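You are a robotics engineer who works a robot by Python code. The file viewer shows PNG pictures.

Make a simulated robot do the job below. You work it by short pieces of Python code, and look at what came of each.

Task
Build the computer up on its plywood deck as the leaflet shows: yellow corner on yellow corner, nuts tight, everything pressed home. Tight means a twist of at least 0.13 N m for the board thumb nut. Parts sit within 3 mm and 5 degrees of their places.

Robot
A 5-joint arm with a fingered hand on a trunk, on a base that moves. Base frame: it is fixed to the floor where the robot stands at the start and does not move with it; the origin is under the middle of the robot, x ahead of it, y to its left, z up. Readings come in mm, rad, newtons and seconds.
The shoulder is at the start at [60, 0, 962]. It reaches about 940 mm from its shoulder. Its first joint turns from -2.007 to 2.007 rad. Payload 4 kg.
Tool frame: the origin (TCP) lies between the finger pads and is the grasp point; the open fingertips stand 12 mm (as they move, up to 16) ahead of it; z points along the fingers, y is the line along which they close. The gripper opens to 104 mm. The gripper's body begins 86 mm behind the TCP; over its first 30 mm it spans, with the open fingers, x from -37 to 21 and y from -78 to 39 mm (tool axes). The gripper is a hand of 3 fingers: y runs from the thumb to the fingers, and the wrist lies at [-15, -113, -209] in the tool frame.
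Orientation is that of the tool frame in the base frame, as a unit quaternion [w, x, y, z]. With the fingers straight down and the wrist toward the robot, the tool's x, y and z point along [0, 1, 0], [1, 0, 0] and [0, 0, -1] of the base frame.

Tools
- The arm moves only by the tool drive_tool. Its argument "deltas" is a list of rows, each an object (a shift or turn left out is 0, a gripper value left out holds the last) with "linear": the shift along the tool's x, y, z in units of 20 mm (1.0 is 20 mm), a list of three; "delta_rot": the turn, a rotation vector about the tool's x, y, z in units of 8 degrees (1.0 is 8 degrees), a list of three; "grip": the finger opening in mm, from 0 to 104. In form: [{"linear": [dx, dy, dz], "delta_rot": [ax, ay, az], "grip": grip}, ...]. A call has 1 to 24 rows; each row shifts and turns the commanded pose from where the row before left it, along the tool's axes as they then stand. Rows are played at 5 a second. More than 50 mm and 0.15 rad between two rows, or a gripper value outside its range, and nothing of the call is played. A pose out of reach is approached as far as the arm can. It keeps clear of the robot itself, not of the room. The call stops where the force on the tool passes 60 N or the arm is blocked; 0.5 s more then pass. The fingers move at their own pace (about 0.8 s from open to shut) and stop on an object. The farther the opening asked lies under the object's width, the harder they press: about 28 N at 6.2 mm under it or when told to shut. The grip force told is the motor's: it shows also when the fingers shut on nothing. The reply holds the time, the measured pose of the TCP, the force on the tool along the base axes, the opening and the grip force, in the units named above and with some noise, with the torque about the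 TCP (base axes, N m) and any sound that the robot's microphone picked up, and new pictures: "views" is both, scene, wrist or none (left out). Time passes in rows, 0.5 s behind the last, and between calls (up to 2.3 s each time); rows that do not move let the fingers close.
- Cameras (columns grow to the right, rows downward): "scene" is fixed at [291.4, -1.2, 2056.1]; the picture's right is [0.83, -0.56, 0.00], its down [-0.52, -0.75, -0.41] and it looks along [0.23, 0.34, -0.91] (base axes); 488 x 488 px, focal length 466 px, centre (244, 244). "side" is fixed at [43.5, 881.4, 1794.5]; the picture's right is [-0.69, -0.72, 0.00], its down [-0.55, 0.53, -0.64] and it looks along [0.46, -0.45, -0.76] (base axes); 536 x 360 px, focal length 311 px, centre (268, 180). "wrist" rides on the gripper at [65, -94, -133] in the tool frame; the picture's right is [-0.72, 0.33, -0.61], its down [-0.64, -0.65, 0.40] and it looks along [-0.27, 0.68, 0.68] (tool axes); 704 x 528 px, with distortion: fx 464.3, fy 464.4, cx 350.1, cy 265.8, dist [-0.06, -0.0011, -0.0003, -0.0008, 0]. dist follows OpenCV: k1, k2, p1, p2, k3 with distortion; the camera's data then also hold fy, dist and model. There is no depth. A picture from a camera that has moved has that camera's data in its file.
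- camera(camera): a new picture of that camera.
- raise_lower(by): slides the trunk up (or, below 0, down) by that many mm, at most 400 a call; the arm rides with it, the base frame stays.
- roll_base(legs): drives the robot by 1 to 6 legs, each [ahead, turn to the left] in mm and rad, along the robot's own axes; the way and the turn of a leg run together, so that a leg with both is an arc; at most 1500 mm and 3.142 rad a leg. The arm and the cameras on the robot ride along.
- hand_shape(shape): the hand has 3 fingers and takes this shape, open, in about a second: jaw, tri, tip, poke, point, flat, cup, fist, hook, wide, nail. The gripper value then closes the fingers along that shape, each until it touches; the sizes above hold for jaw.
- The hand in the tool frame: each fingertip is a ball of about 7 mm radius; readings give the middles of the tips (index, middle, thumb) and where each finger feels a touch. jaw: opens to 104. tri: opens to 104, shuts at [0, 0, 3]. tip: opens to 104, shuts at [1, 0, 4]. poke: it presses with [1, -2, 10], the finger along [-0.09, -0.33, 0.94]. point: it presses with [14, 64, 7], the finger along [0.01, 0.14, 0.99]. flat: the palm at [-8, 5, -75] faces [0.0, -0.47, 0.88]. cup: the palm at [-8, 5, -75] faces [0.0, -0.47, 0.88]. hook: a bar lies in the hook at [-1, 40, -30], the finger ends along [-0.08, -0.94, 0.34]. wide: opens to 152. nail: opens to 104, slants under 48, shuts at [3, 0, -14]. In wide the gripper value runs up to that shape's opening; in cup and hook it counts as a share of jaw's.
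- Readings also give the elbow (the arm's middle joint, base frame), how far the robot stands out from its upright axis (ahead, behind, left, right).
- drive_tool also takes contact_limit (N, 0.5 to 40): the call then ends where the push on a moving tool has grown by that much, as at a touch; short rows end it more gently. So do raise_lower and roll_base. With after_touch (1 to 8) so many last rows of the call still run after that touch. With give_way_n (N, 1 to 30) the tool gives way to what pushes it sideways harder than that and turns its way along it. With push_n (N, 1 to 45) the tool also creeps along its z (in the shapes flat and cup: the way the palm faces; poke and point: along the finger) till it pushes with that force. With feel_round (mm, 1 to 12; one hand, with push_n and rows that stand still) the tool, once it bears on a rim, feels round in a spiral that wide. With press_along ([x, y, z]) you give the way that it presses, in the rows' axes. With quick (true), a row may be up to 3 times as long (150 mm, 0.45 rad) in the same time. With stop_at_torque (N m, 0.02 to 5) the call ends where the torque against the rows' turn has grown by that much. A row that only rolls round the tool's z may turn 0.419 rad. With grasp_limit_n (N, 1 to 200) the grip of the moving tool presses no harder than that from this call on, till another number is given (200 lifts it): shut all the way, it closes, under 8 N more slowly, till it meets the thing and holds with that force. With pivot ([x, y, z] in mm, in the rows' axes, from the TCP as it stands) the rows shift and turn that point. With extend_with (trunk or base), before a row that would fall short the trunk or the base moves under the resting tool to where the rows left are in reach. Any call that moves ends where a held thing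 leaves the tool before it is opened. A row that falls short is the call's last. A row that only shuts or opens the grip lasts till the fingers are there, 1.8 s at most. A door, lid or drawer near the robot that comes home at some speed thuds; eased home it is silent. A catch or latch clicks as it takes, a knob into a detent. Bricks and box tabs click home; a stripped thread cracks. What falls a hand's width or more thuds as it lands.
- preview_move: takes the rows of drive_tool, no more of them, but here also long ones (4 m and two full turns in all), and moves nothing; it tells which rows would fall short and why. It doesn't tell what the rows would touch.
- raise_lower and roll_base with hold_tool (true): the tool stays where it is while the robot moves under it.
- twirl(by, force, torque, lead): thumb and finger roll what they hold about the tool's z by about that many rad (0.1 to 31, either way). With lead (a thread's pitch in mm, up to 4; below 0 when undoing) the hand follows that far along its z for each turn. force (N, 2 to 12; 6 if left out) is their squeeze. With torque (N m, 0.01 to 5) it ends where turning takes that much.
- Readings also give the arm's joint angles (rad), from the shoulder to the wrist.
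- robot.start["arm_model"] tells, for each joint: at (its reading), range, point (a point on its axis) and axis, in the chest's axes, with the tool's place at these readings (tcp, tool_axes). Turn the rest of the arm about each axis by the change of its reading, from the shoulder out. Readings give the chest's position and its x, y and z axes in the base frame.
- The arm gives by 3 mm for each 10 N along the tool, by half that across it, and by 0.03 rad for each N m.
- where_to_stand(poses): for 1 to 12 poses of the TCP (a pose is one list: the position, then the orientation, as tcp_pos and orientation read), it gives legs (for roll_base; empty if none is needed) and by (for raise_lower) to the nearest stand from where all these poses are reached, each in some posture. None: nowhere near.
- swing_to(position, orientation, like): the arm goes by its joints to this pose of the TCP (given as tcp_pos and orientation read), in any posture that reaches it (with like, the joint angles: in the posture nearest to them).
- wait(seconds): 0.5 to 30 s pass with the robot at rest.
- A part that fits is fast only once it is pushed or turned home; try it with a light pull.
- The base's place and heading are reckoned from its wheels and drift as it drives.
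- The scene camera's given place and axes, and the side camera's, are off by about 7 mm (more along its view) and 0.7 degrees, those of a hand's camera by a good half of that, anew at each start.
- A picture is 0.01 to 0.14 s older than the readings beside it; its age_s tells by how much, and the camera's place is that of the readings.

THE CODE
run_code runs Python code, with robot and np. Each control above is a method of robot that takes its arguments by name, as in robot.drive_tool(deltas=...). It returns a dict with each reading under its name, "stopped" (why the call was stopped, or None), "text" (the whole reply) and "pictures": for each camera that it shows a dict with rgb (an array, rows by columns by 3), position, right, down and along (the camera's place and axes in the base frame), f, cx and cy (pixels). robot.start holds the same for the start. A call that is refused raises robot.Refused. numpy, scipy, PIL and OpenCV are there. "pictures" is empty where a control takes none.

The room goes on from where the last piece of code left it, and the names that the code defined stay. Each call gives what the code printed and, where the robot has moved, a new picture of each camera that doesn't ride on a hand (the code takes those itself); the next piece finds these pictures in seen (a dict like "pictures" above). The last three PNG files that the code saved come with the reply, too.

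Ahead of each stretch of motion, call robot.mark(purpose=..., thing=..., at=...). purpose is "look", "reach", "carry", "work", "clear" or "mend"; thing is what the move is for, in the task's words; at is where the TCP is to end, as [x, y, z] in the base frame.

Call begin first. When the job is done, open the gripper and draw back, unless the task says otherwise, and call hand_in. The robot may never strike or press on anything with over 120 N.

Request:
begin()

```text
The code runs in /workdir/runs/start0.
time_s: 0.0
tcp_pos: [588.5, -329.5, 1202.6]
orientation: [-0.002, 0.883, 0.469, 0.004]
force: [0.3, -0.5, -0.1]
moment: [-0.01, -0.02, 0.03]
finger_gap: 103.6
grip_force: 0.0
shape: jaw
fingertips: [[5.8, 57.8, 2.3], [-11.7, 59.2, 3.5], [0.1, -58.5, 2.6]]
joint angles: [0.583, 0.504, 0.0, 0.672, 0.0, 1.319, 0.014]
elbow: [225.8, -108.3, 1243.0]
trunk travel left (down, up): [-475.0, 515.0]
robot x, y, heading: [4.0, -3.3, -0.001]
stands out: [652.0, 286.0, 326.0, 389.0]
chest position: [-0.8, 0.2, 961.8]
chest axes: [[1.0, 0.0, 0.0], [0.0, 1.0, 0.0], [0.0, 0.0, 1.0]]
at 0 s; pictures: scene, side
```

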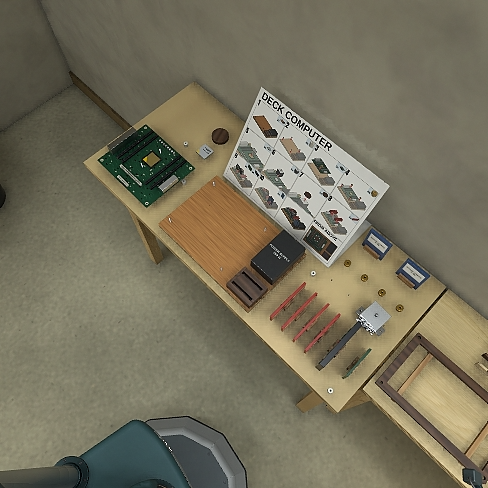

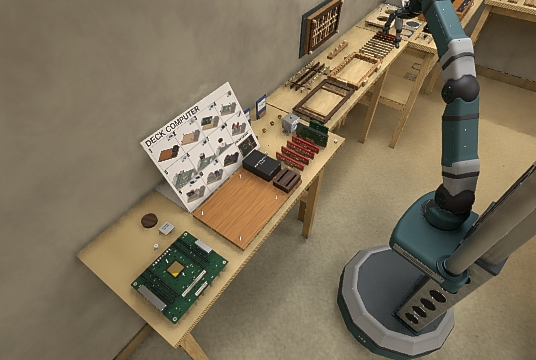

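```python
import numpy as np, cv2, json
from PIL import Image
s=robot.start
for k,v in s.items():
    if k not in('pictures',): print(k, ':', v)
for k,p in s['pictures'].items():
    print(k,{a:(b if a!='rgb' else b.shape) for a,b in p.items()})
def save(p,name,box=None,z=3):
    im=p['rgb'] if isinstance(p,dict) else p
    if box: im=im[box[1]:box[3],box[0]:box[2]]
    im=cv2.resize(im,None,fx=z,fy=z,interpolation=cv2.INTER_CUBIC)
    Image.fromarray(im).save(name)
save(s['pictures']['scene'],'a.png',(210,70,410,280),6)
save(s['pictures']['scene'],'b.png',(70,70,460,430),3)
w=robot.camera(camera='wrist')
print(w.keys())
save(w['pictures']['wrist'],'c.png',None,1.5)
```

```text
stopped : None
text : time_s: 0.0
tcp_pos: [588.5, -329.5, 1202.6]
orientation: [-0.002, 0.883, 0.469, 0.004]
force: [0.3, -0.5, -0.1]
moment: [-0.01, -0.02, 0.03]
finger_gap: 103.6
grip_force: 0.0
shape: jaw
fingertips: [[5.8, 57.8, 2.3], [-11.7, 59.2, 3.5], [0.1, -58.5, 2.6]]
joint angles: [0.583, 0.504, 0.0, 0.672, 0.0, 1.319, 0.014]
elbow: [225.8, -108.3, 1243.0]
trunk travel left (down, up): [-475.0, 515.0]
robot x, y, heading: [4.0, -3.3, -0.001]
stands out: [652.0, 286.0, 326.0, 389.0]
chest position: [-0.8, 0.2, 961.8]
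chest axes: [[1.0, 0.0, 0.0], [0.0, 1.0, 0.0], [0.0, 0.0, 1.0]]
time_s : 0.0
tcp_pos : [588.5, -329.5, 1202.6]
orientation : [-0.002, 0.883, 0.469, 0.004]
force : [0.3, -0.5, -0.1]
moment : [-0.01, -0.02, 0.03]
finger_gap : 103.6
grip_force : 0.0
shape : jaw
fingertips : [[5.8, 57.8, 2.3], [-11.7, 59.2, 3.5], [0.1, -58.5, 2.6]]
joint angles : [0.583, 0.504, 0.0, 0.672, 0.0, 1.319, 0.014]
elbow : [225.8, -108.3, 1243.0]
trunk travel left (down, up) : [-475.0, 515.0]
robot x, y, heading : [4.0, -3.3, -0.001]
stands out : [652.0, 286.0, 326.0, 389.0]
chest position : [-0.8, 0.2, 961.8]
chest axes : [[1.0, 0.0, 0.0], [0.0, 1.0, 0.0], [0.0, 0.0, 1.0]]
arm_model : {'at': [0.58242, 0.5044, 0.0, 0.67178, 0.0, 1.31964, 0.01431], 'range': [[-1.95477, 1.95477], [-0.31416, 2.70526], [0.0, 0.0], [0.03491, 2.56563], [0.0, 0.0], [-2.00713, 2.00713], [-3.00197, 3.00197]], 'point': [[60.0, 0.0, -99.9], [60.0, 0.0, 0.1], [101.1, -27.1, 89.2], [224.3, -108.2, 279.1], [299.7, -157.9, 357.3], [485.7, -280.3, 450.0], [520.8, -303.5, 394.1]], 'axis': [[0.0, 0.0, -1.0], [0.55, 0.8352, 0.0], [0.0, 0.0, 0.0], [0.55, 0.8352, 0.0], [0.0, 0.0, 0.0], [0.55, 0.8352, 0.0], [0.5027, -0.331, -0.7986]], 'slides': [False, False, False, False, False, False, False], 'tcp': [589.2, -329.8, 240.9], 'tool_axes': [[0.5595, 0.8288, 0.0086], [0.8288, -0.5595, 0.0], [0.0048, 0.0072, -1.0]]}
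scene {'position': array([ 2.9140e+02, -1.2000e+00,  2.0561e+03]), 'right': array([ 0.8252, -0.5648,  0.    ]), 'down': array([-0.5158, -0.7535, -0.4077]), 'along': array([ 0.2303,  0.3364, -0.9131]), 'f': 465.7, 'cx': 244.0, 'cy': 244.0, 'age_s': 0.093, 'rgb': (488, 488, 3)}
wrist {'position': array([ 545.8, -224.2, 1334.9]), 'right': array([-0.135 , -0.782 ,  0.6086]), 'down': array([-0.8979, -0.1633, -0.409 ]), 'along': array([ 0.4191, -0.6016, -0.68  ]), 'f': 464.3, 'cx': 350.1, 'cy': 265.8, 'fy': 464.4, 'dist': array([-0.06  , -0.0011, -0.0003, -0.0008,  0.    ]), 'model': 'radial', 'age_s': 0.047, 'rgb': (528, 704, 3)}
side {'position': array([  43.5,  881.4, 1794.5]), 'right': array([-0.6941, -0.7199,  0.    ]), 'down': array([-0.5506,  0.5308, -0.6443]), 'along': array([ 0.4638, -0.4472, -0.7648]), 'f': 311.1, 'cx': 268.0, 'cy': 180.0, 'age_s': 0.067, 'rgb': (360, 536, 3)}
dict_keys(['stopped', 'text', 'taken', 'pictures'])
at 0 s; pictures: a.png, b.png, c.png
```

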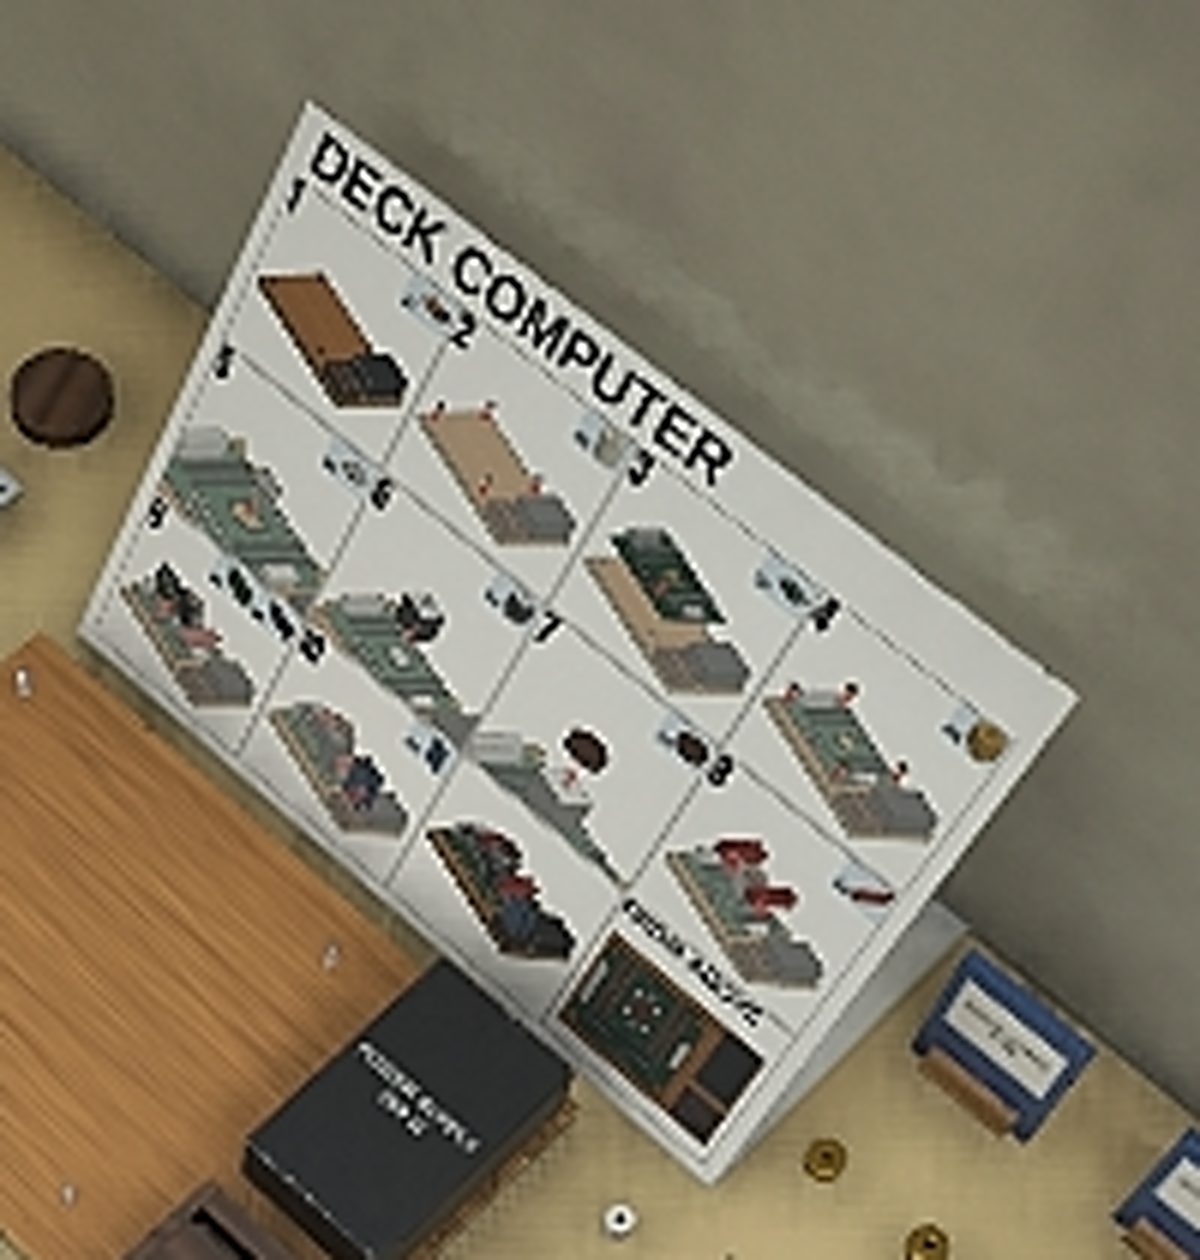

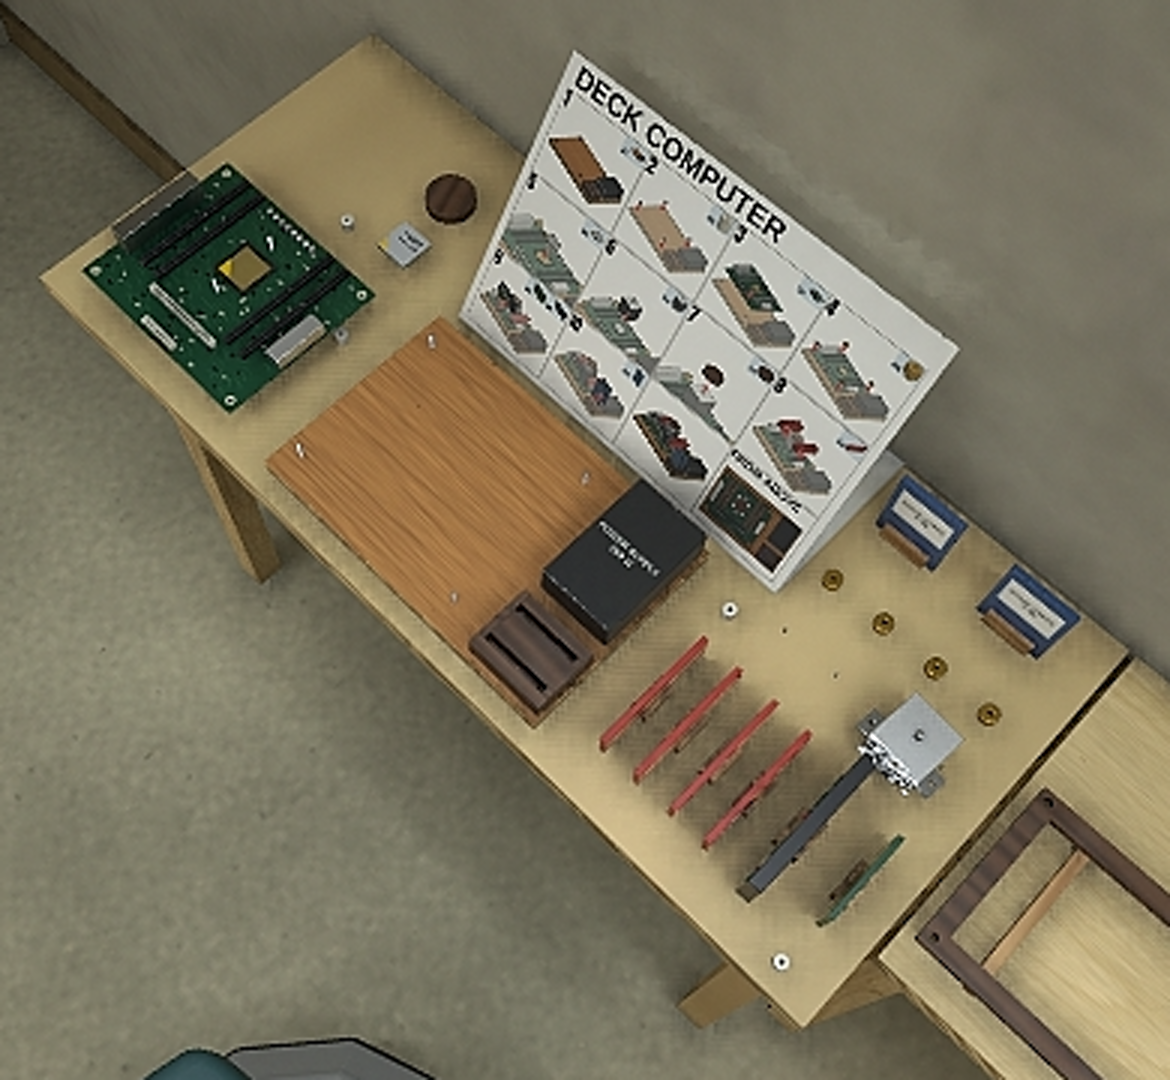

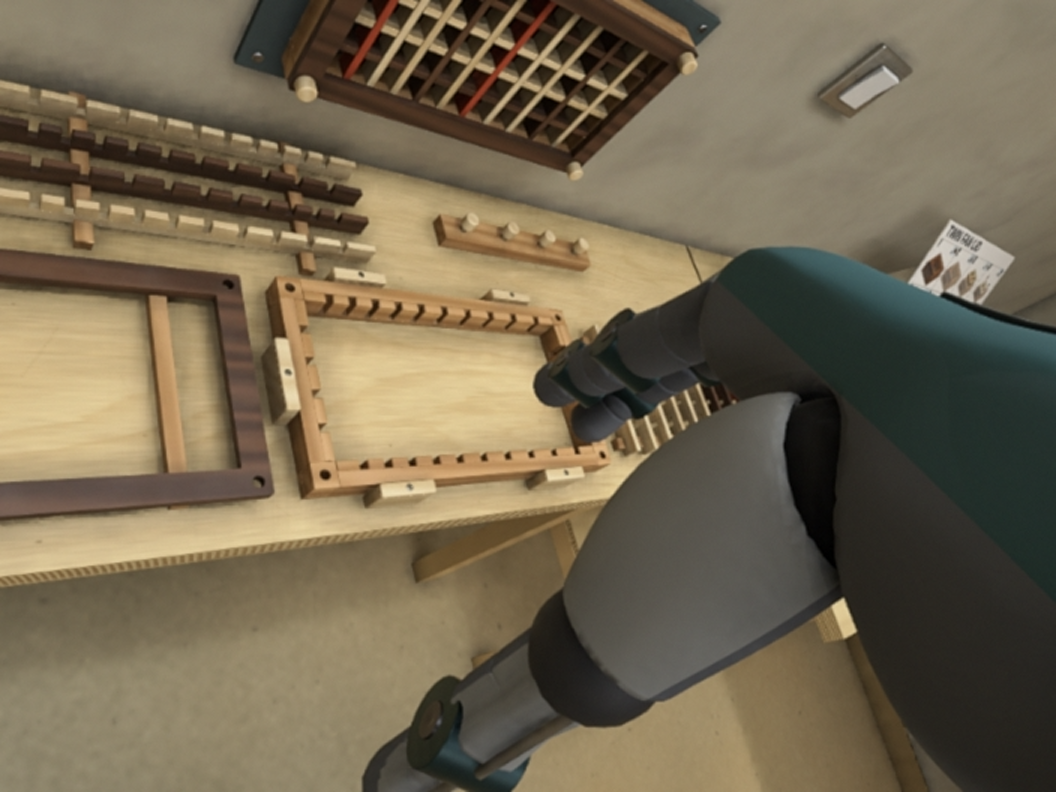

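```python
def avg(cam,n=8):
    ims=[];p=None
    for i in range(n):
        r=robot.camera(camera=cam); p=r['pictures'][cam]; ims.append(p['rgb'].astype(np.float32))
    p=dict(p); p['rgb']=np.clip(np.mean(ims,0),0,255).astype(np.uint8)
    return p,r
S0,r=avg('scene'); D0,r=avg('side')
print(r['text'], r['taken'])
def grid(p,name,box,z,step=10):
    im=p['rgb'] if isinstance(p,dict) else p
    x0,y0,x1,y1=box
    im=cv2.resize(im[y0:y1,x0:x1],None,fx=z,fy=z,interpolation=cv2.INTER_CUBIC).copy()
    for x in range((x0//step+1)*step,x1,step):
        X=int((x-x0+0.5)*z); cv2.line(im,(X,0),(X,8),(255,255,0),1)
        if x%(2*step)==0: cv2.putText(im,str(x),(X-12,20),0,0.4,(255,255,0),1)
    for y in range((y0//step+1)*step,y1,step):
        Y=int((y-y0+0.5)*z); cv2.line(im,(0,Y),(8,Y),(255,255,0),1)
        if y%(2*step)==0: cv2.putText(im,str(y),(10,Y+4),0,0.4,(255,255,0),1)
    Image.fromarray(im).save(name)
grid(D0,'a.png',(70,70,370,360),4)
grid(S0,'b.png',(250,210,450,420),6)
grid(S0,'c.png',(70,100,270,300),6)
```

```text
taken
at 0 s; pictures: a.png, b.png, c.png
```

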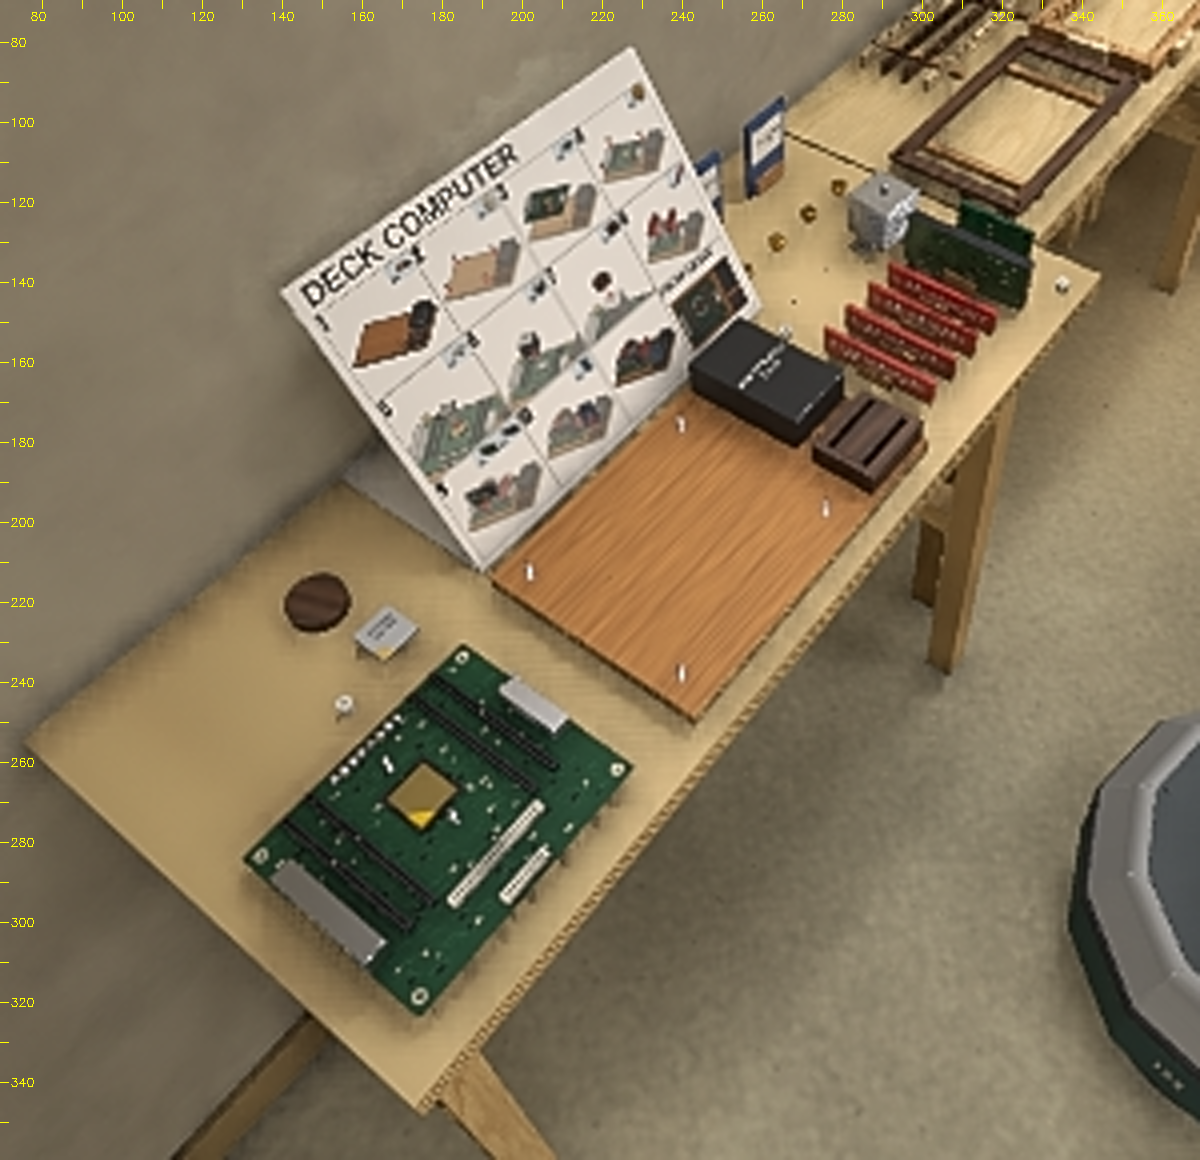

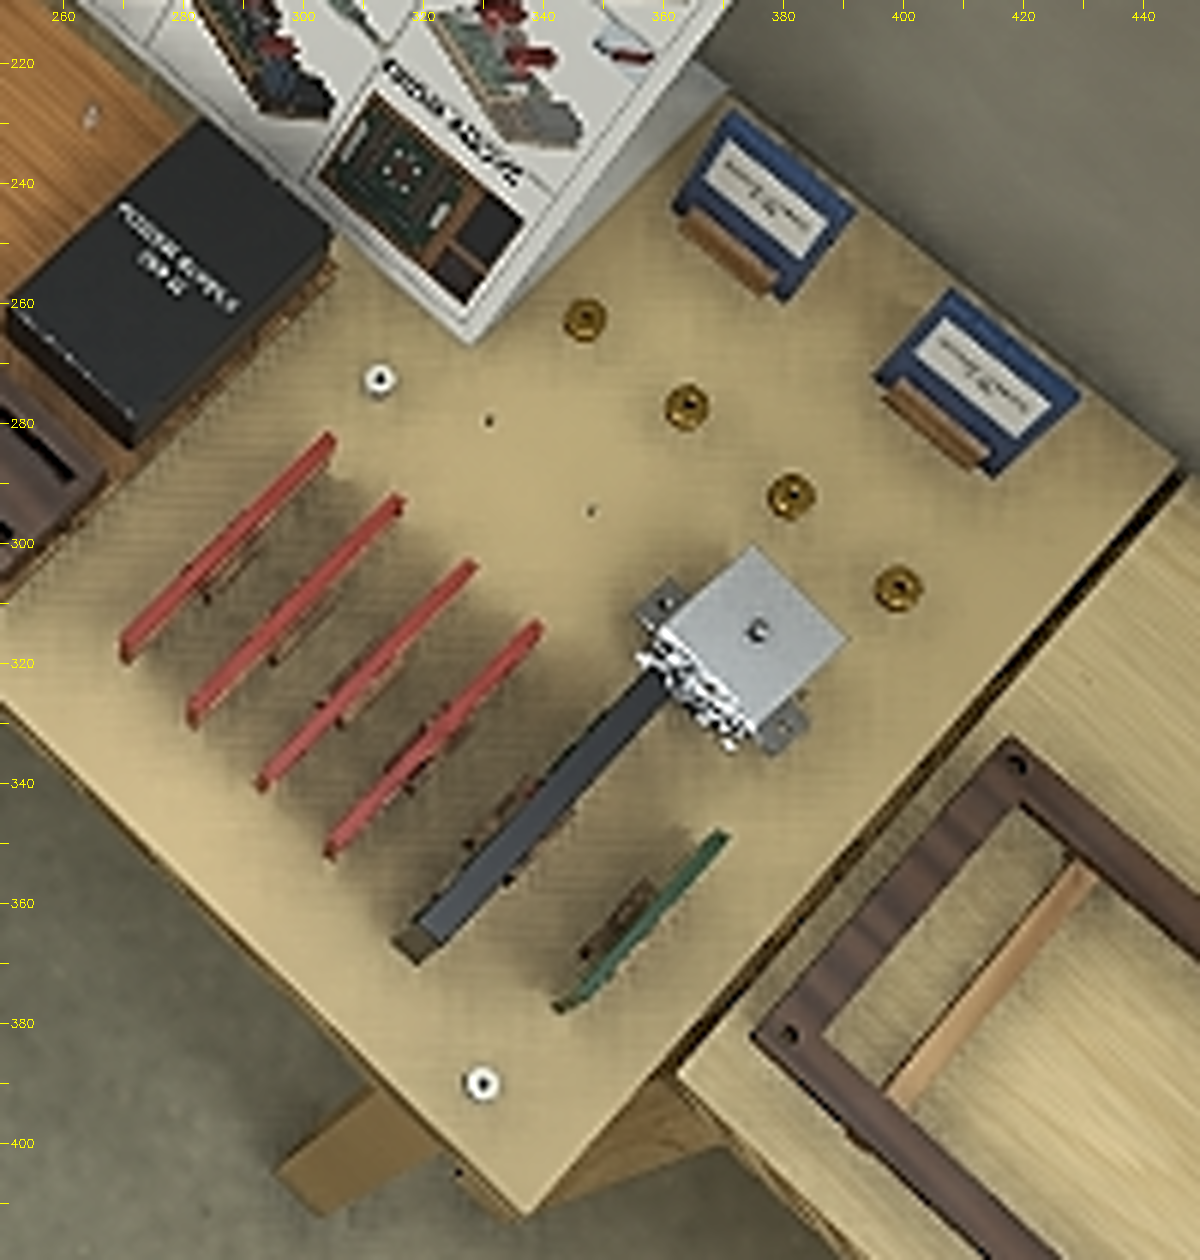

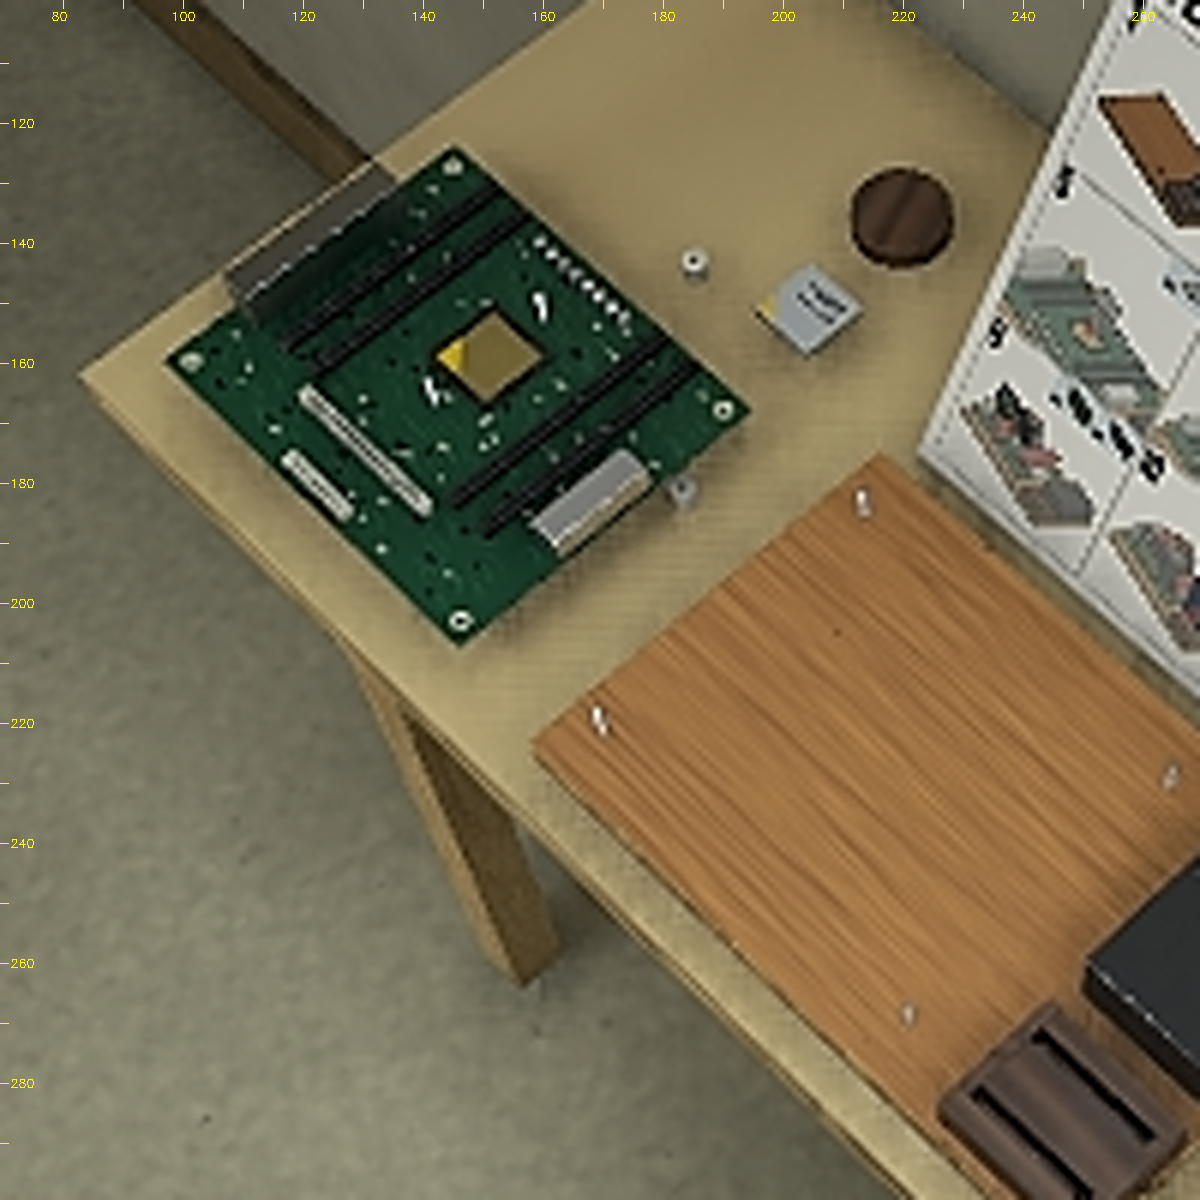

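```python
def ray(p,u,v):
    f=p['f']; fy=p.get('fy',f)
    x=(u-p['cx'])/f; y=(v-p['cy'])/fy
    if 'dist' in p and p['dist'] is not None:
        K=np.array([[f,0,p['cx']],[0,fy,p['cy']],[0,0,1.]])
        x,y=cv2.undistortPoints(np.array([[[u,v]]],float),K,np.array(p['dist'],float))[0,0]
    d=np.array(p['along'])+x*np.array(p['right'])+y*np.array(p['down'])
    return np.array(p['position'],float),d/np.linalg.norm(d)
def tri(*obs):
    A=np.zeros((3,3));b=np.zeros(3);R=[]
    for p,u,v in obs:
        o,d=ray(p,u,v);M=np.eye(3)-np.outer(d,d);A+=M;b+=M@o;R.append((o,M))
    X=np.linalg.solve(A,b)
    return X,[float(np.linalg.norm(M@(X-o))) for o,M in R]
def onz(p,u,v,z):
    o,d=ray(p,u,v);return o+d*(z-o[2])/d[2]
def proj(p,X):
    X=np.atleast_2d(np.array(X,float))-np.array(p['position'])
    c=np.stack([X@p['right'],X@p['down'],X@p['along']],1)
    x=c[:,0]/c[:,2];y=c[:,1]/c[:,2]
    if 'dist' in p and p['dist'] is not None:
        k1,k2,p1,p2,k3=p['dist'];r2=x*x+y*y;g=1+k1*r2+k2*r2*r2+k3*r2**3
        x,y=x*g+2*p1*x*y+p2*(r2+2*x*x),y*g+p1*(r2+2*y*y)+2*p2*x*y
    return np.stack([p['cx']+p['f']*x,p['cy']+p.get('fy',p['f'])*y],1).squeeze()
np.set_printoptions(precision=1,suppress=True,linewidth=160)
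pts={'sFL':((169.3,219.5),(239.7,237.5)),'sBL':((213.3,183.2),(201.7,212.2)),'sBR':((264.6,228.8),(239.7,175.5)),'sFR':((220.8,268.5),(275.7,196.5)),
'hFL':((101.3,159.6),(174.3,318.5)),'hBL':((145,127),(134.5,283.2)),'hBR':((190,167.8),(185,233.5)),'hFR':((146.2,203),(223.7,261.7)),
'sp1':((185,142.8),(155.5,245.3)),'sp4':((330,390),(335,140.5)),'sp3':((312.7,272.7),(265.7,152.5)),
'tabFL':((82.5,162),(175,346)),'tabFR':((337,412),(344.5,138)),'tabBL':((195,81.5),(76,255)),
'cpu':((204.3,151),(166,227.5)),'knob':((220,135.3),(148.7,219.7)),'nut4':((399.3,307.3),(279,116.2)),'nut3':((381.5,292.2),(271.5,122.7)),'nut2':((364,277.3),(263.7,129.7)),
'cool':((375.8,314.5),(290.3,116.3)),'leafTL':((261,86.5),(139.5,142)),'leafTR':((389.5,185.5),(227.5,81)),'leafBL':((222.5,175.5),(190,212)),'leafBR':((328,266.5),(260,147)),
'ram1f':((270,317.5),(303,165)),'ram1b':((304.5,282),(276,152)),'ram4f':((304.5,350.5),(318.5,148)),'ram4b':((339.5,313.5),(292,135.5)),
'gpuf':((319,367),(327,135)),'netf':((343,377),(327.5,127.5)),'netb':((370,348.3),(310,119.5)),
'd2L':((408,258),(255.5,101)),'d2R':((429,275.5),(265.5,93.5)),'psuFL':((250.5,259.5),(268.5,175)),'cageFL':((226,284),(287,187.5)),'sock':((151,159),(175,268.5))}
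for k,(a,b) in pts.items():
    X,e=tri((S0,*a),(D0,*b));print(k,X,np.round(e,1))
```

```text
sFL [457.8 598.3 917.8] [7.2 7.2]
sBL [620.1 627.9 918.2] [7.2 7.2]
sBR [657.2 427.9 916.8] [6.9 6.9]
sFR [496.  398.8 914.5] [7. 7.]
hFL [394.7 883.7 912.8] [7.4 7.4]
hBL [556.9 912.8 915. ] [6.5 6.5]
hBR [594.5 714.  911.3] [7.4 7.4]
hFR [432.2 684.6 909. ] [7.5 7.5]
sp1 [630.7 804.3 901.4] [6.7 6.7]
sp4 [544.4  -3.8 892.6] [6.2 6.2]
sp3 [695.1 258.  892.9] [6.8 6.8]
tabFL [344.7 921.  893.6] [5.6 5.6]
tabFR [528.8 -52.2 886.2] [7. 7.]
tabBL [ 786.6 1002.4  887. ] [4.9 4.9]
cpu [662.3 745.  903.8] [7. 7.]
knob [733.8 769.9 898.4] [6.5 6.5]
nut4 [819.4  56.  896.5] [6.6 6.6]
nut3 [809.1 113.  897. ] [7.3 7.3]
nut2 [798.5 170.6 897.2] [7.6 7.6]
cool [736.   72.5 952. ] [7.6 7.6]
leafTL [ 810.1  676.4 1143.4] [6.6 6.6]
leafTR [ 885.3  272.6 1141.2] [6.4 6.4]
leafBL [664.6 649.2 893.2] [8.2 8.2]
leafBR [740.5 249.4 887.7] [5.4 5.4]
ram1f [526.7 218.7 918.3] [8.7 8.7]
ram1b [652.2 243.7 917.5] [5.5 5.5]
ram4f [547.1 104.2 918.1] [7.7 7.7]
ram4b [673.9 127.4 918.5] [5.8 5.8]
gpuf [547.3  52.9 953.6] [11.2 11.2]
netf [582.1   4.  942.3] [11.5 11.5]
netb [672.7  17.5 941.7] [6.4 6.4]
d2L [885.7 135.4 983.1] [7.8 7.8]
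d2R [892.4  70.8 987.9] [6.5 6.5]
psuFL [567.2 365.8 944.9] [6.8 6.8]
cageFL [483.7 351.  932.6] [10.3 10.3]
sock [515.4 803.7 912. ] [6.8 6.8]
at 0 s; pictures: none, as the robot has not moved
```

```python
from scipy.spatial.transform import Rotation as Rot
from scipy.optimize import least_squares, brentq
AM=robot.start['arm_model']
def Rq(q): return Rot.from_quat([q[1],q[2],q[3],q[0]]).as_matrix()
def qR(R):
    x,y,z,w=Rot.from_matrix(R).as_quat(); return [float(w),float(x),float(y),float(z)]
def Rv(v): return Rot.from_rotvec(np.array(v,float)).as_matrix()
def Rz(a): return Rv([0,0,a])
def Ry(a): return Rv([0,a,0])
def Rx(a): return Rv([a,0,0])
def orth(M):
    U,_,V=np.linalg.svd(M);return U@V
R0=orth(np.array(AM['tool_axes']).T); P0=np.array(AM['tcp'])
pt=np.array(AM['point']);ax=np.array(AM['axis']);at=np.array(AM['at'])
WT=R0.T@(pt[5]-P0); AT=R0.T@ax[6]; AT/=np.linalg.norm(AT)
print('wrist in tool',WT,'axis7',np.round(AT,4).tolist())
L1=np.linalg.norm(pt[3]-pt[1]);L2=np.linalg.norm(pt[5]-pt[3])
def ang(v): return np.arctan2(np.hypot(v[0],v[1]),v[2])
O1=ang(pt[3]-pt[1])-at[1]; O2=ang(pt[5]-pt[3])-at[1]-at[3]
print(L1,L2,O1,O2,ang(ax[6])-at[1]-at[3]-at[5])
RT=(Rz(-at[0])@Ry(at[1]+at[3]+at[5])@Rz(at[6])).T@R0
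def Rof(psi,al,q7): return Rz(psi)@Ry(al)@Rz(q7)@RT
ST={}
def upd(r):
    if 'tcp_pos' in r:
        ST['p']=np.array(r['tcp_pos'],float);ST['R']=Rq(r['orientation'])
        ST['c']=np.array(r['chest position'],float);a=np.array(r['chest axes'],float);ST['h']=np.arctan2(a[0,1]-a[1,0],a[0,0]+a[1,1])
        ST['S']=ST['c']+Rz(ST['h'])@np.array([60,0,0.]);ST['q']=np.array(r['joint angles']);ST['r']=r
    return r
upd(robot.start)
def chart(p,al,q7,S=None):
    "reachable orientation for TCP p with wrist pitch al and roll q7"
    S=ST['S'] if S is None else S
    w=Rof(0,al,q7)@WT; d=p-S; rr=np.hypot(d[0],d[1])
    psi=np.arctan2(d[1],d[0])+np.arcsin(w[1]/rr)
    return Rof(psi,al,q7),psi
def unchart(p,R,S=None):
    S=ST['S'] if S is None else S
    W=p+R@WT-S;psi=np.arctan2(W[1],W[0]);M=Rz(-psi)@R@RT.T;a=M[:,2]
    al=np.arctan2(a[0],a[2])%(2*np.pi);N=Ry(-al)@M
    return al,np.arctan2(N[1,0]-N[0,1],N[0,0]+N[1,1]),np.arcsin(a[1]),psi
def ik(p,R,S=None,h=None):
    S=ST['S'] if S is None else S; h=ST['h'] if h is None else h
    al,q7,off,psi=unchart(p,R,S);W=p+R@WT-S;r=np.hypot(W[0],W[1]);D=np.hypot(r,W[2])
    if D>L1+L2: return None
    b=np.arctan2(r,W[2]);a1=b-np.arccos((L1*L1+D*D-L2*L2)/(2*L1*D));a2=b+np.arccos((L2*L2+D*D-L1*L1)/(2*L2*D))
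    q2=a1-O1;q4=a2-O2-q2
    return np.array([(h-psi+np.pi)%(2*np.pi)-np.pi,q2,q4,al-q2-q4,q7,off])
print(np.round(ik(ST['p'],ST['R']),3).tolist())
# z straight down
sol=least_squares(lambda x:Rof(0,x[0],x[1])[:2,2],[2.5,0]);AL0,Q70=sol.x;print(AL0,Q70,np.round(Rof(0,AL0,Q70),3).tolist())
PH=np.radians(10.6)
def T2B(u,v,z): return Rz(PH)@np.array([u,v,z],float)
def B2T(p): return Rz(-PH)@np.array(p,float)
for k,(a,b) in pts.items(): print(k,B2T(tri((S0,*a),(D0,*b))[0]))
for nm,uv,z in [('sp2',(183.5,181),902),('nut1',(347,262.5),897),('d1L',(371.5,227.7),985),('d1R',(392,244.3),985),('pinB',(159.3,149),925),('pinF',(141,163),925)]: print(nm,B2T(onz(S0,*uv,z)), 'ref sp1',B2T(onz(S0,185,142.8,902)))
# base outline on the floor
for uv in [(146,421),(190,416),(219,431),(240,461),(247,485)]: print('base',onz(S0,*uv,150))
for uv in [(157,263),(299,407),(304,412)]: print('leg',B2T(onz(S0,*uv,0)))
print([m for m in dir(robot) if not m.startswith('_')])
```

```text
wrist in tool [ -15.1 -113.5 -209.2] axis7 [0.0, 0.6019, 0.7986]
341.38355262080216 356.5882499466296 0.10975172710286041 -0.10519989450301614 -7.824062483430261e-05
[0.582, 0.504, 0.672, 1.319, 0.015, -0.0]
2.495843705526532 -2.4405422528358965e-05 [[-0.0, 1.0, -0.0], [1.0, 0.0, 0.0], [-0.0, -0.0, -1.0]]
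sFL [560.  503.8 917.8]
sBL [725.  503.1 918.2]
sBR [724.7 299.7 916.8]
sFR [560.9 300.8 914.5]
hFL [550.5 796.  912.8]
hBL [715.3 794.8 915. ]
hBR [715.7 592.4 911.3]
hFR [550.7 593.4 909. ]
sp1 [767.9 674.5 901.4]
sp4 [ 534.5 -103.8  892.6]
sp3 [730.7 125.8 892.9]
tabFL [508.2 841.8 893.6]
tabFR [ 510.1 -148.6  886.2]
tabBL [957.6 840.6 887. ]
cpu [788.  610.4 903.8]
knob [862.9 621.8 898.4]
nut4 [815.7 -95.7 896.5]
nut3 [816.1 -37.8 897. ]
nut2 [816.2  20.8 897.2]
cool [736.7 -64.1 952. ]
leafTL [ 920.7  515.8 1143.4]
leafTR [ 920.4  105.1 1141.2]
leafBL [772.7 515.9 893.2]
leafBR [773.7 108.9 887.7]
ram1f [557.9 118.1 918.3]
ram1b [685.9 119.5 917.5]
ram4f [556.9   1.7 918.1]
ram4b [685.8   1.2 918.5]
gpuf [547.7 -48.6 953.6]
netf [ 572.9 -103.1  942.3]
netb [ 664.5 -106.5  941.7]
d2L [895.5 -29.8 983.1]
d2R [890.2 -94.6 987.9]
psuFL [624.8 255.2 944.9]
cageFL [540.  256.1 932.6]
sock [654.4 695.2 912. ]
sp2 [667.9 574.1 902. ] ref sp1 [760.6 670.6 902. ]
nut1 [808.8  77.8 897. ] ref sp1 [760.6 670.6 902. ]
d1L [887.4  85.1 985. ] ref sp1 [760.6 670.6 902. ]
d1R [887.3  19.3 985. ] ref sp1 [760.6 670.6 902. ]
pinB [683.2 692.9 925. ] ref sp1 [760.6 670.6 902. ]
pinF [614.1 693.3 925. ] ref sp1 [760.6 670.6 902. ]
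base [ 42.6 300.2 150. ]
base [191.2 220.3 150. ]
base [254.  112.4 150. ]
base [261.8 -18.2 150. ]
base [238.3 -98.2 150. ]
leg [573.2 816.6   0. ]
leg [570.2 -96.1   0. ]
leg [ 570.3 -124.1    0. ]
['Refused', 'start']
at 0 s; pictures: none, as the robot has not moved
```

```python
W0=w['pictures']['wrist']
# camera in the tool frame
Rt=ST['R'];pt_=ST['p']
CAMR=orth(Rt.T@np.stack([W0['right'],W0['down'],W0['along']],1));CAMP=Rt.T@(W0['position']-pt_)
print(np.round(CAMR,3).tolist(),CAMP)
def vcam(p,R):
    M=R@CAMR
    return dict(position=p+R@CAMP,right=M[:,0],down=M[:,1],along=M[:,2],f=W0['f'],fy=W0['fy'],cx=W0['cx'],cy=W0['cy'],dist=W0['dist'])
mask=np.ones((528,704),np.uint8);cv2.fillPoly(mask,[np.array([(240,528),(243,505),(290,455),(355,420),(378,380),(380,290),(355,255),(375,235),(470,190),(510,165),(704,215),(704,528)])],0)
def leaf(a,b): return T2B(773+147*b,516-407*a,890+252*b)
G=np.array([leaf(a,b) for a in np.linspace(0.03,0.97,9) for b in np.linspace(0.03,0.88,7)])
res=[]
rng=np.random.default_rng(0)
for i in range(20000):
    t=rng.uniform([480,60,1040,-0.7,-0.9],[720,400,1250,0.4,0.9])
    p=T2B(*t[:3]);R,_=chart(p,AL0+t[3],t[4]);c=vcam(p,R)
    if ((G-c['position'])@c['along']).min()<50: continue
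    uv=proj(c,G);ok=(uv[:,0]>0)&(uv[:,0]<703)&(uv[:,1]>0)&(uv[:,1]<527)
    ok[ok]=mask[uv[ok,1].astype(int),uv[ok,0].astype(int)]>0
    if ok.mean()>0.95 and ik(p,R) is not None: res.append((cv2.contourArea(cv2.convexHull(uv[ok].astype(np.float32))),ok.mean(),t))
res.sort(key=lambda x:-x[0])
for a,o,t in res[:12]: print(int(a),round(o,2),np.round(t,2).tolist())
```

```text
[[-0.718, -0.642, -0.27], [0.326, -0.653, 0.684], [-0.615, 0.403, 0.678]] [  64.5  -94.3 -131.7]
124657 0.95 [666.2, 215.96, 1165.25, -0.41, -0.74]
124207 0.98 [642.85, 181.48, 1144.15, -0.54, -0.53]
123127 0.98 [630.07, 176.52, 1119.35, -0.66, -0.64]
122308 0.97 [654.55, 191.15, 1141.7, -0.46, -0.78]
120478 0.98 [645.19, 170.4, 1148.54, -0.48, -0.51]
120390 0.98 [699.57, 183.15, 1199.85, -0.21, -0.69]
116999 0.95 [624.34, 195.4, 1090.0, -0.69, -0.8]
116018 0.95 [704.23, 209.5, 1202.45, -0.15, -0.57]
115368 0.98 [681.18, 191.94, 1205.66, -0.24, -0.41]
114270 0.97 [666.88, 186.61, 1182.89, -0.29, -0.6]
113868 0.98 [637.53, 183.56, 1164.16, -0.45, -0.41]
113529 0.98 [628.04, 191.21, 1176.23, -0.53, -0.66]
at 0 s; pictures: none, as the robot has not moved
```

```python
from scipy.interpolate import PchipInterpolator
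CMD={'p':ST['p'].copy(),'R':ST['R'].copy()}
def rows_of(poses,p=None,R=None):
    p=CMD['p'] if p is None else p;R=CMD['R'] if R is None else R;rows=[]
    for P in poses:
        p2,R2=P[0],P[1]
        d={'linear':[float(x) for x in R.T@(p2-p)/20],'delta_rot':[float(x) for x in Rot.from_matrix(R.T@R2).as_rotvec()/np.radians(8)]}
        if len(P)>2 and P[2] is not None: d['grip']=float(P[2])
        rows.append(d);p,R=p2,R2
    return rows
def plan(wps,step=40,rstep=0.11,grip=None,nmin=2,ease=True):
    "wps: (p, al, q7); smooth path on the poses that the arm can take"
    al,q7,_,_=unchart(CMD['p'],CMD['R'])
    X=np.array([[*CMD['p'],al,q7]]+[[*w_[0],w_[1],w_[2]] for w_ in wps])
    d=np.sqrt((np.diff(X[:,:3],axis=0)**2).sum(1)+(300*np.diff(X[:,3:],axis=0)**1).__pow__(2).sum(1))+1e-6
    f=PchipInterpolator(np.r_[0,np.cumsum(d)]/d.sum(),X,axis=0)
    s=np.linspace(0,1,200);Y=f(s);Rs=[chart(y[:3],y[3],y[4])[0] for y in Y]
    c=np.array([max(np.linalg.norm(Y[i+1,:3]-Y[i,:3])/step,Rot.from_matrix(Rs[i].T@Rs[i+1]).magnitude()/rstep) for i in range(199)])+1e-9
    C=np.r_[0,np.cumsum(c)];n=nmin
    while True:
        v=np.ones(n)
        if ease and n>=3:
            v[0]=0.55;v[-1]=0.35
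            if n>=5: v[-2]=0.7
        if v.sum()>=C[-1]: break
        n+=1
    ss=np.interp(np.cumsum(v)/v.sum()*C[-1],C,s);out=[]
    for y in f(ss): out.append((y[:3].copy(),chart(y[:3],y[3],y[4])[0],grip))
    return out
def brief(r):
    ks=['time_s','stopped','force','moment','finger_gap','grip_force']
    print(' | '.join(f"{k}={r.get(k)}" for k in ks),'| tcpT',B2T(r['tcp_pos']))
    known=('time_s','tcp_pos','orientation','force:','moment','finger_gap','grip_force','shape','fingertips','joint','elbow','trunk','robot x','stands','chest')
    for l in r['text'].split('\n'):
        if not l.startswith(known): print('   >',l)
def play(poses,views='none',quiet=False,**kw):
    r=None
    for i in range(0,len(poses),24):
        part=poses[i:i+24]
        r=upd(robot.drive_tool(deltas=rows_of(part),views=views if i+24>=len(poses) else 'none',**kw))
        CMD['p'],CMD['R']=part[-1][0].copy(),part[-1][1].copy()
        if not quiet or r['stopped']:
            brief(r);print('   off cmd',ST['p']-CMD['p'],np.round(Rot.from_matrix(ST['R']@CMD['R'].T).as_rotvec(),3).tolist())
        if r['stopped']:
            CMD['p'],CMD['R']=ST['p'].copy(),ST['R'].copy();break
    return r
def mark(purpose,thing,at): robot.mark(purpose=purpose,thing=thing,at=[float(x) for x in at])
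PICS={}
def shot(name,n=6):
    p,r=None,None;ims=[];ps=[];Ms=[]
    for i in range(n):
        p=robot.camera(camera='wrist')['pictures']['wrist'];ims.append(p['rgb'].astype(np.float32));ps.append(p['position']);Ms.append(np.stack([p['right'],p['down'],p['along']],1))
    p=dict(p);p['rgb']=np.clip(np.mean(ims,0)+0.5,0,255).astype(np.uint8);p['position']=np.mean(ps,0);M=orth(np.mean(Ms,0));p['right'],p['down'],p['along']=M.T
    p['sd']=np.std(ps,0);p['tp']=ST['p'].copy();p['tR']=ST['R'].copy();p['cp']=CMD['p'].copy();p['cR']=CMD['R'].copy();p['tips']=ST['r'].get('fingertips')
    PICS[name]=p;return p
tgt=T2B(643,181,1144)
P=plan([(tgt,AL0-0.54,-0.53)],step=45,rstep=0.13)
print(len(P));print(robot.preview_move(deltas=rows_of(P))['text'])
mark('look','leaflet',tgt)
r=play(P)
L=shot('leaf1');print(L['sd']);save(L,'a.png',None,2)
```

```text
16
every row is in reach
fingertips at the last pose, as now bent (base frame): [[627.0, 344.0, 1163.0], [638.0, 333.0, 1171.0], [570.0, 252.0, 1118.0]]
time_s=3.6 | stopped=None | force=[-0.6, -0.2, 0.2] | moment=[0.0, 0.03, -0.01] | finger_gap=103.6 | grip_force=0.0 | tcpT [ 641.7  179.8 1144.5]
   off cmd [-1.  -1.4  0.5] [-0.003, -0.0, 0.002]
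[0. 0. 0.]
at 4 s; pictures: scene, side, a.png
```

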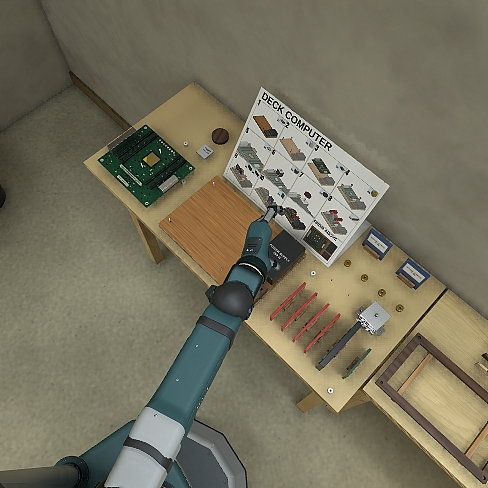

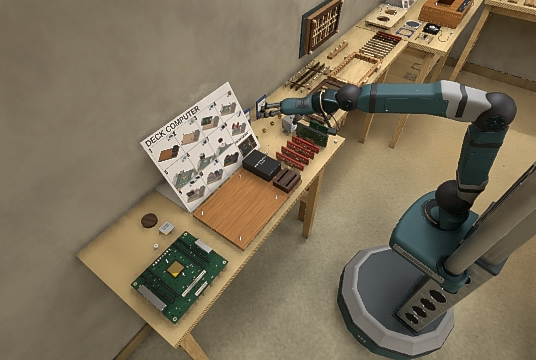

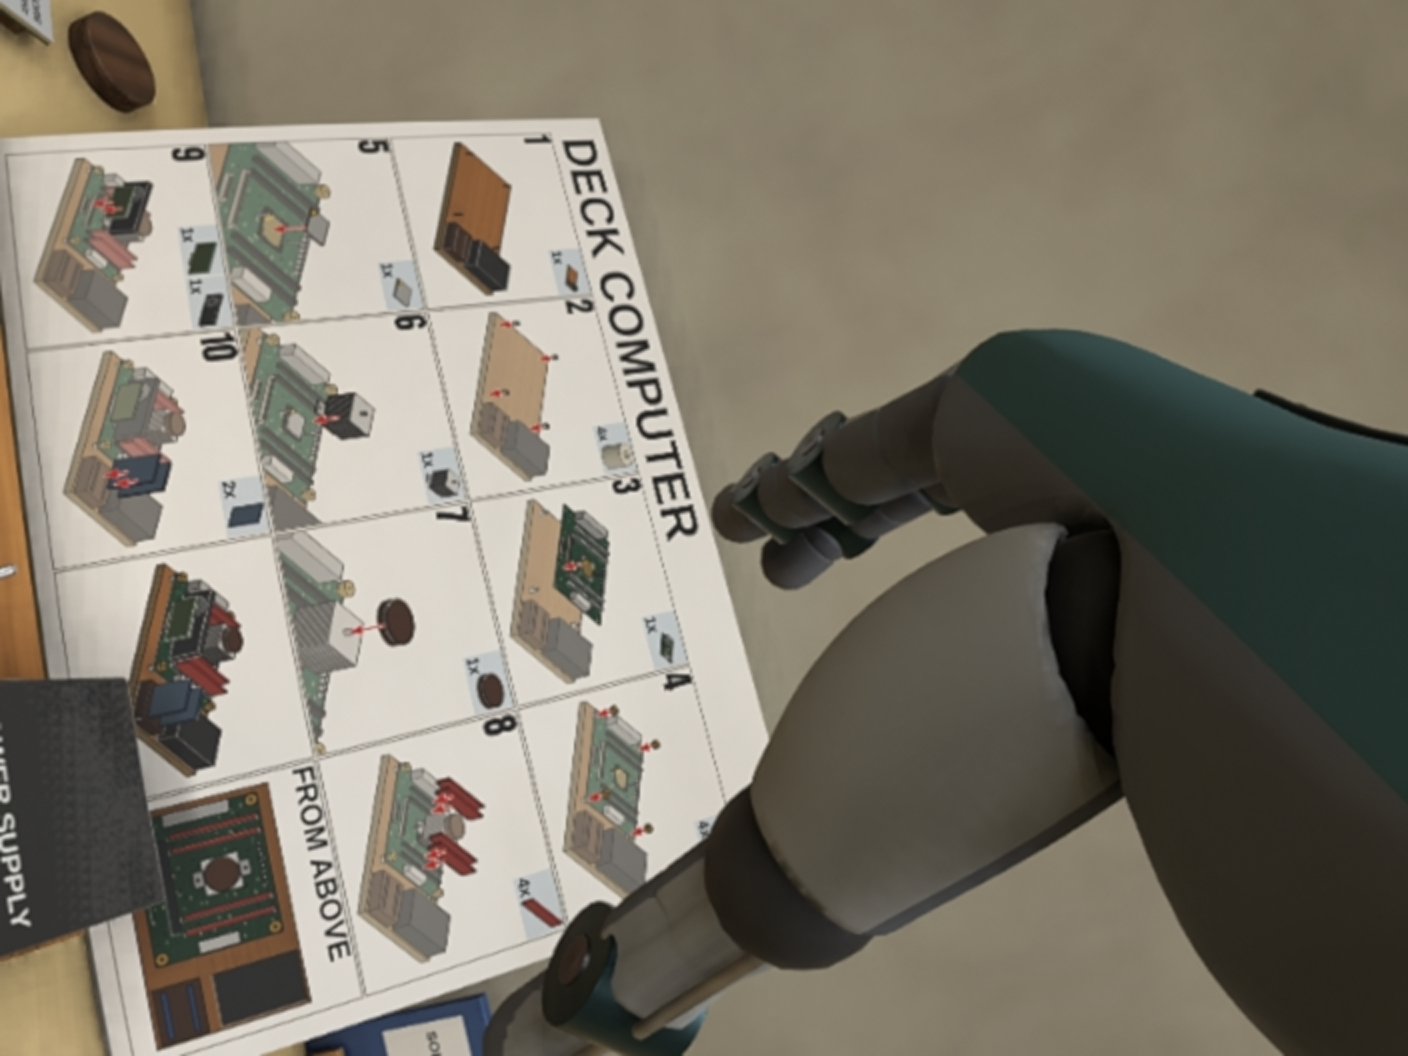

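```python
def rect(p,o,ex,ey,w_,h_,res):
    "picture of the plane o + a*ex + b*ey, res px per mm"
    a,b=np.meshgrid(np.arange(int(w_*res))/res,np.arange(int(h_*res))/res)
    X=o+a.reshape(-1,1)*ex+b.reshape(-1,1)*ey
    uv=proj(p,X).reshape(*a.shape,2).astype(np.float32)
    return cv2.remap(p['rgb'],uv[...,0],uv[...,1],cv2.INTER_LANCZOS4)
o=leaf(0,1);ex=leaf(1,1)-o;ex/=np.linalg.norm(ex);ey=leaf(0,0)-o;ey/=np.linalg.norm(ey)
im=rect(L,o-10*ex,ex,ey,430,300,6)
def sharp(im,s=3,a=1.0):
    return cv2.addWeighted(im,1+a,cv2.GaussianBlur(im,(0,0),s),-a,0)
im=sharp(im)
Image.fromarray(im[150:1750,:1350]).save('a.png');Image.fromarray(im[150:1750,1230:]).save('b.png')
```

```text
at 4 s; pictures: a.png, b.png
```

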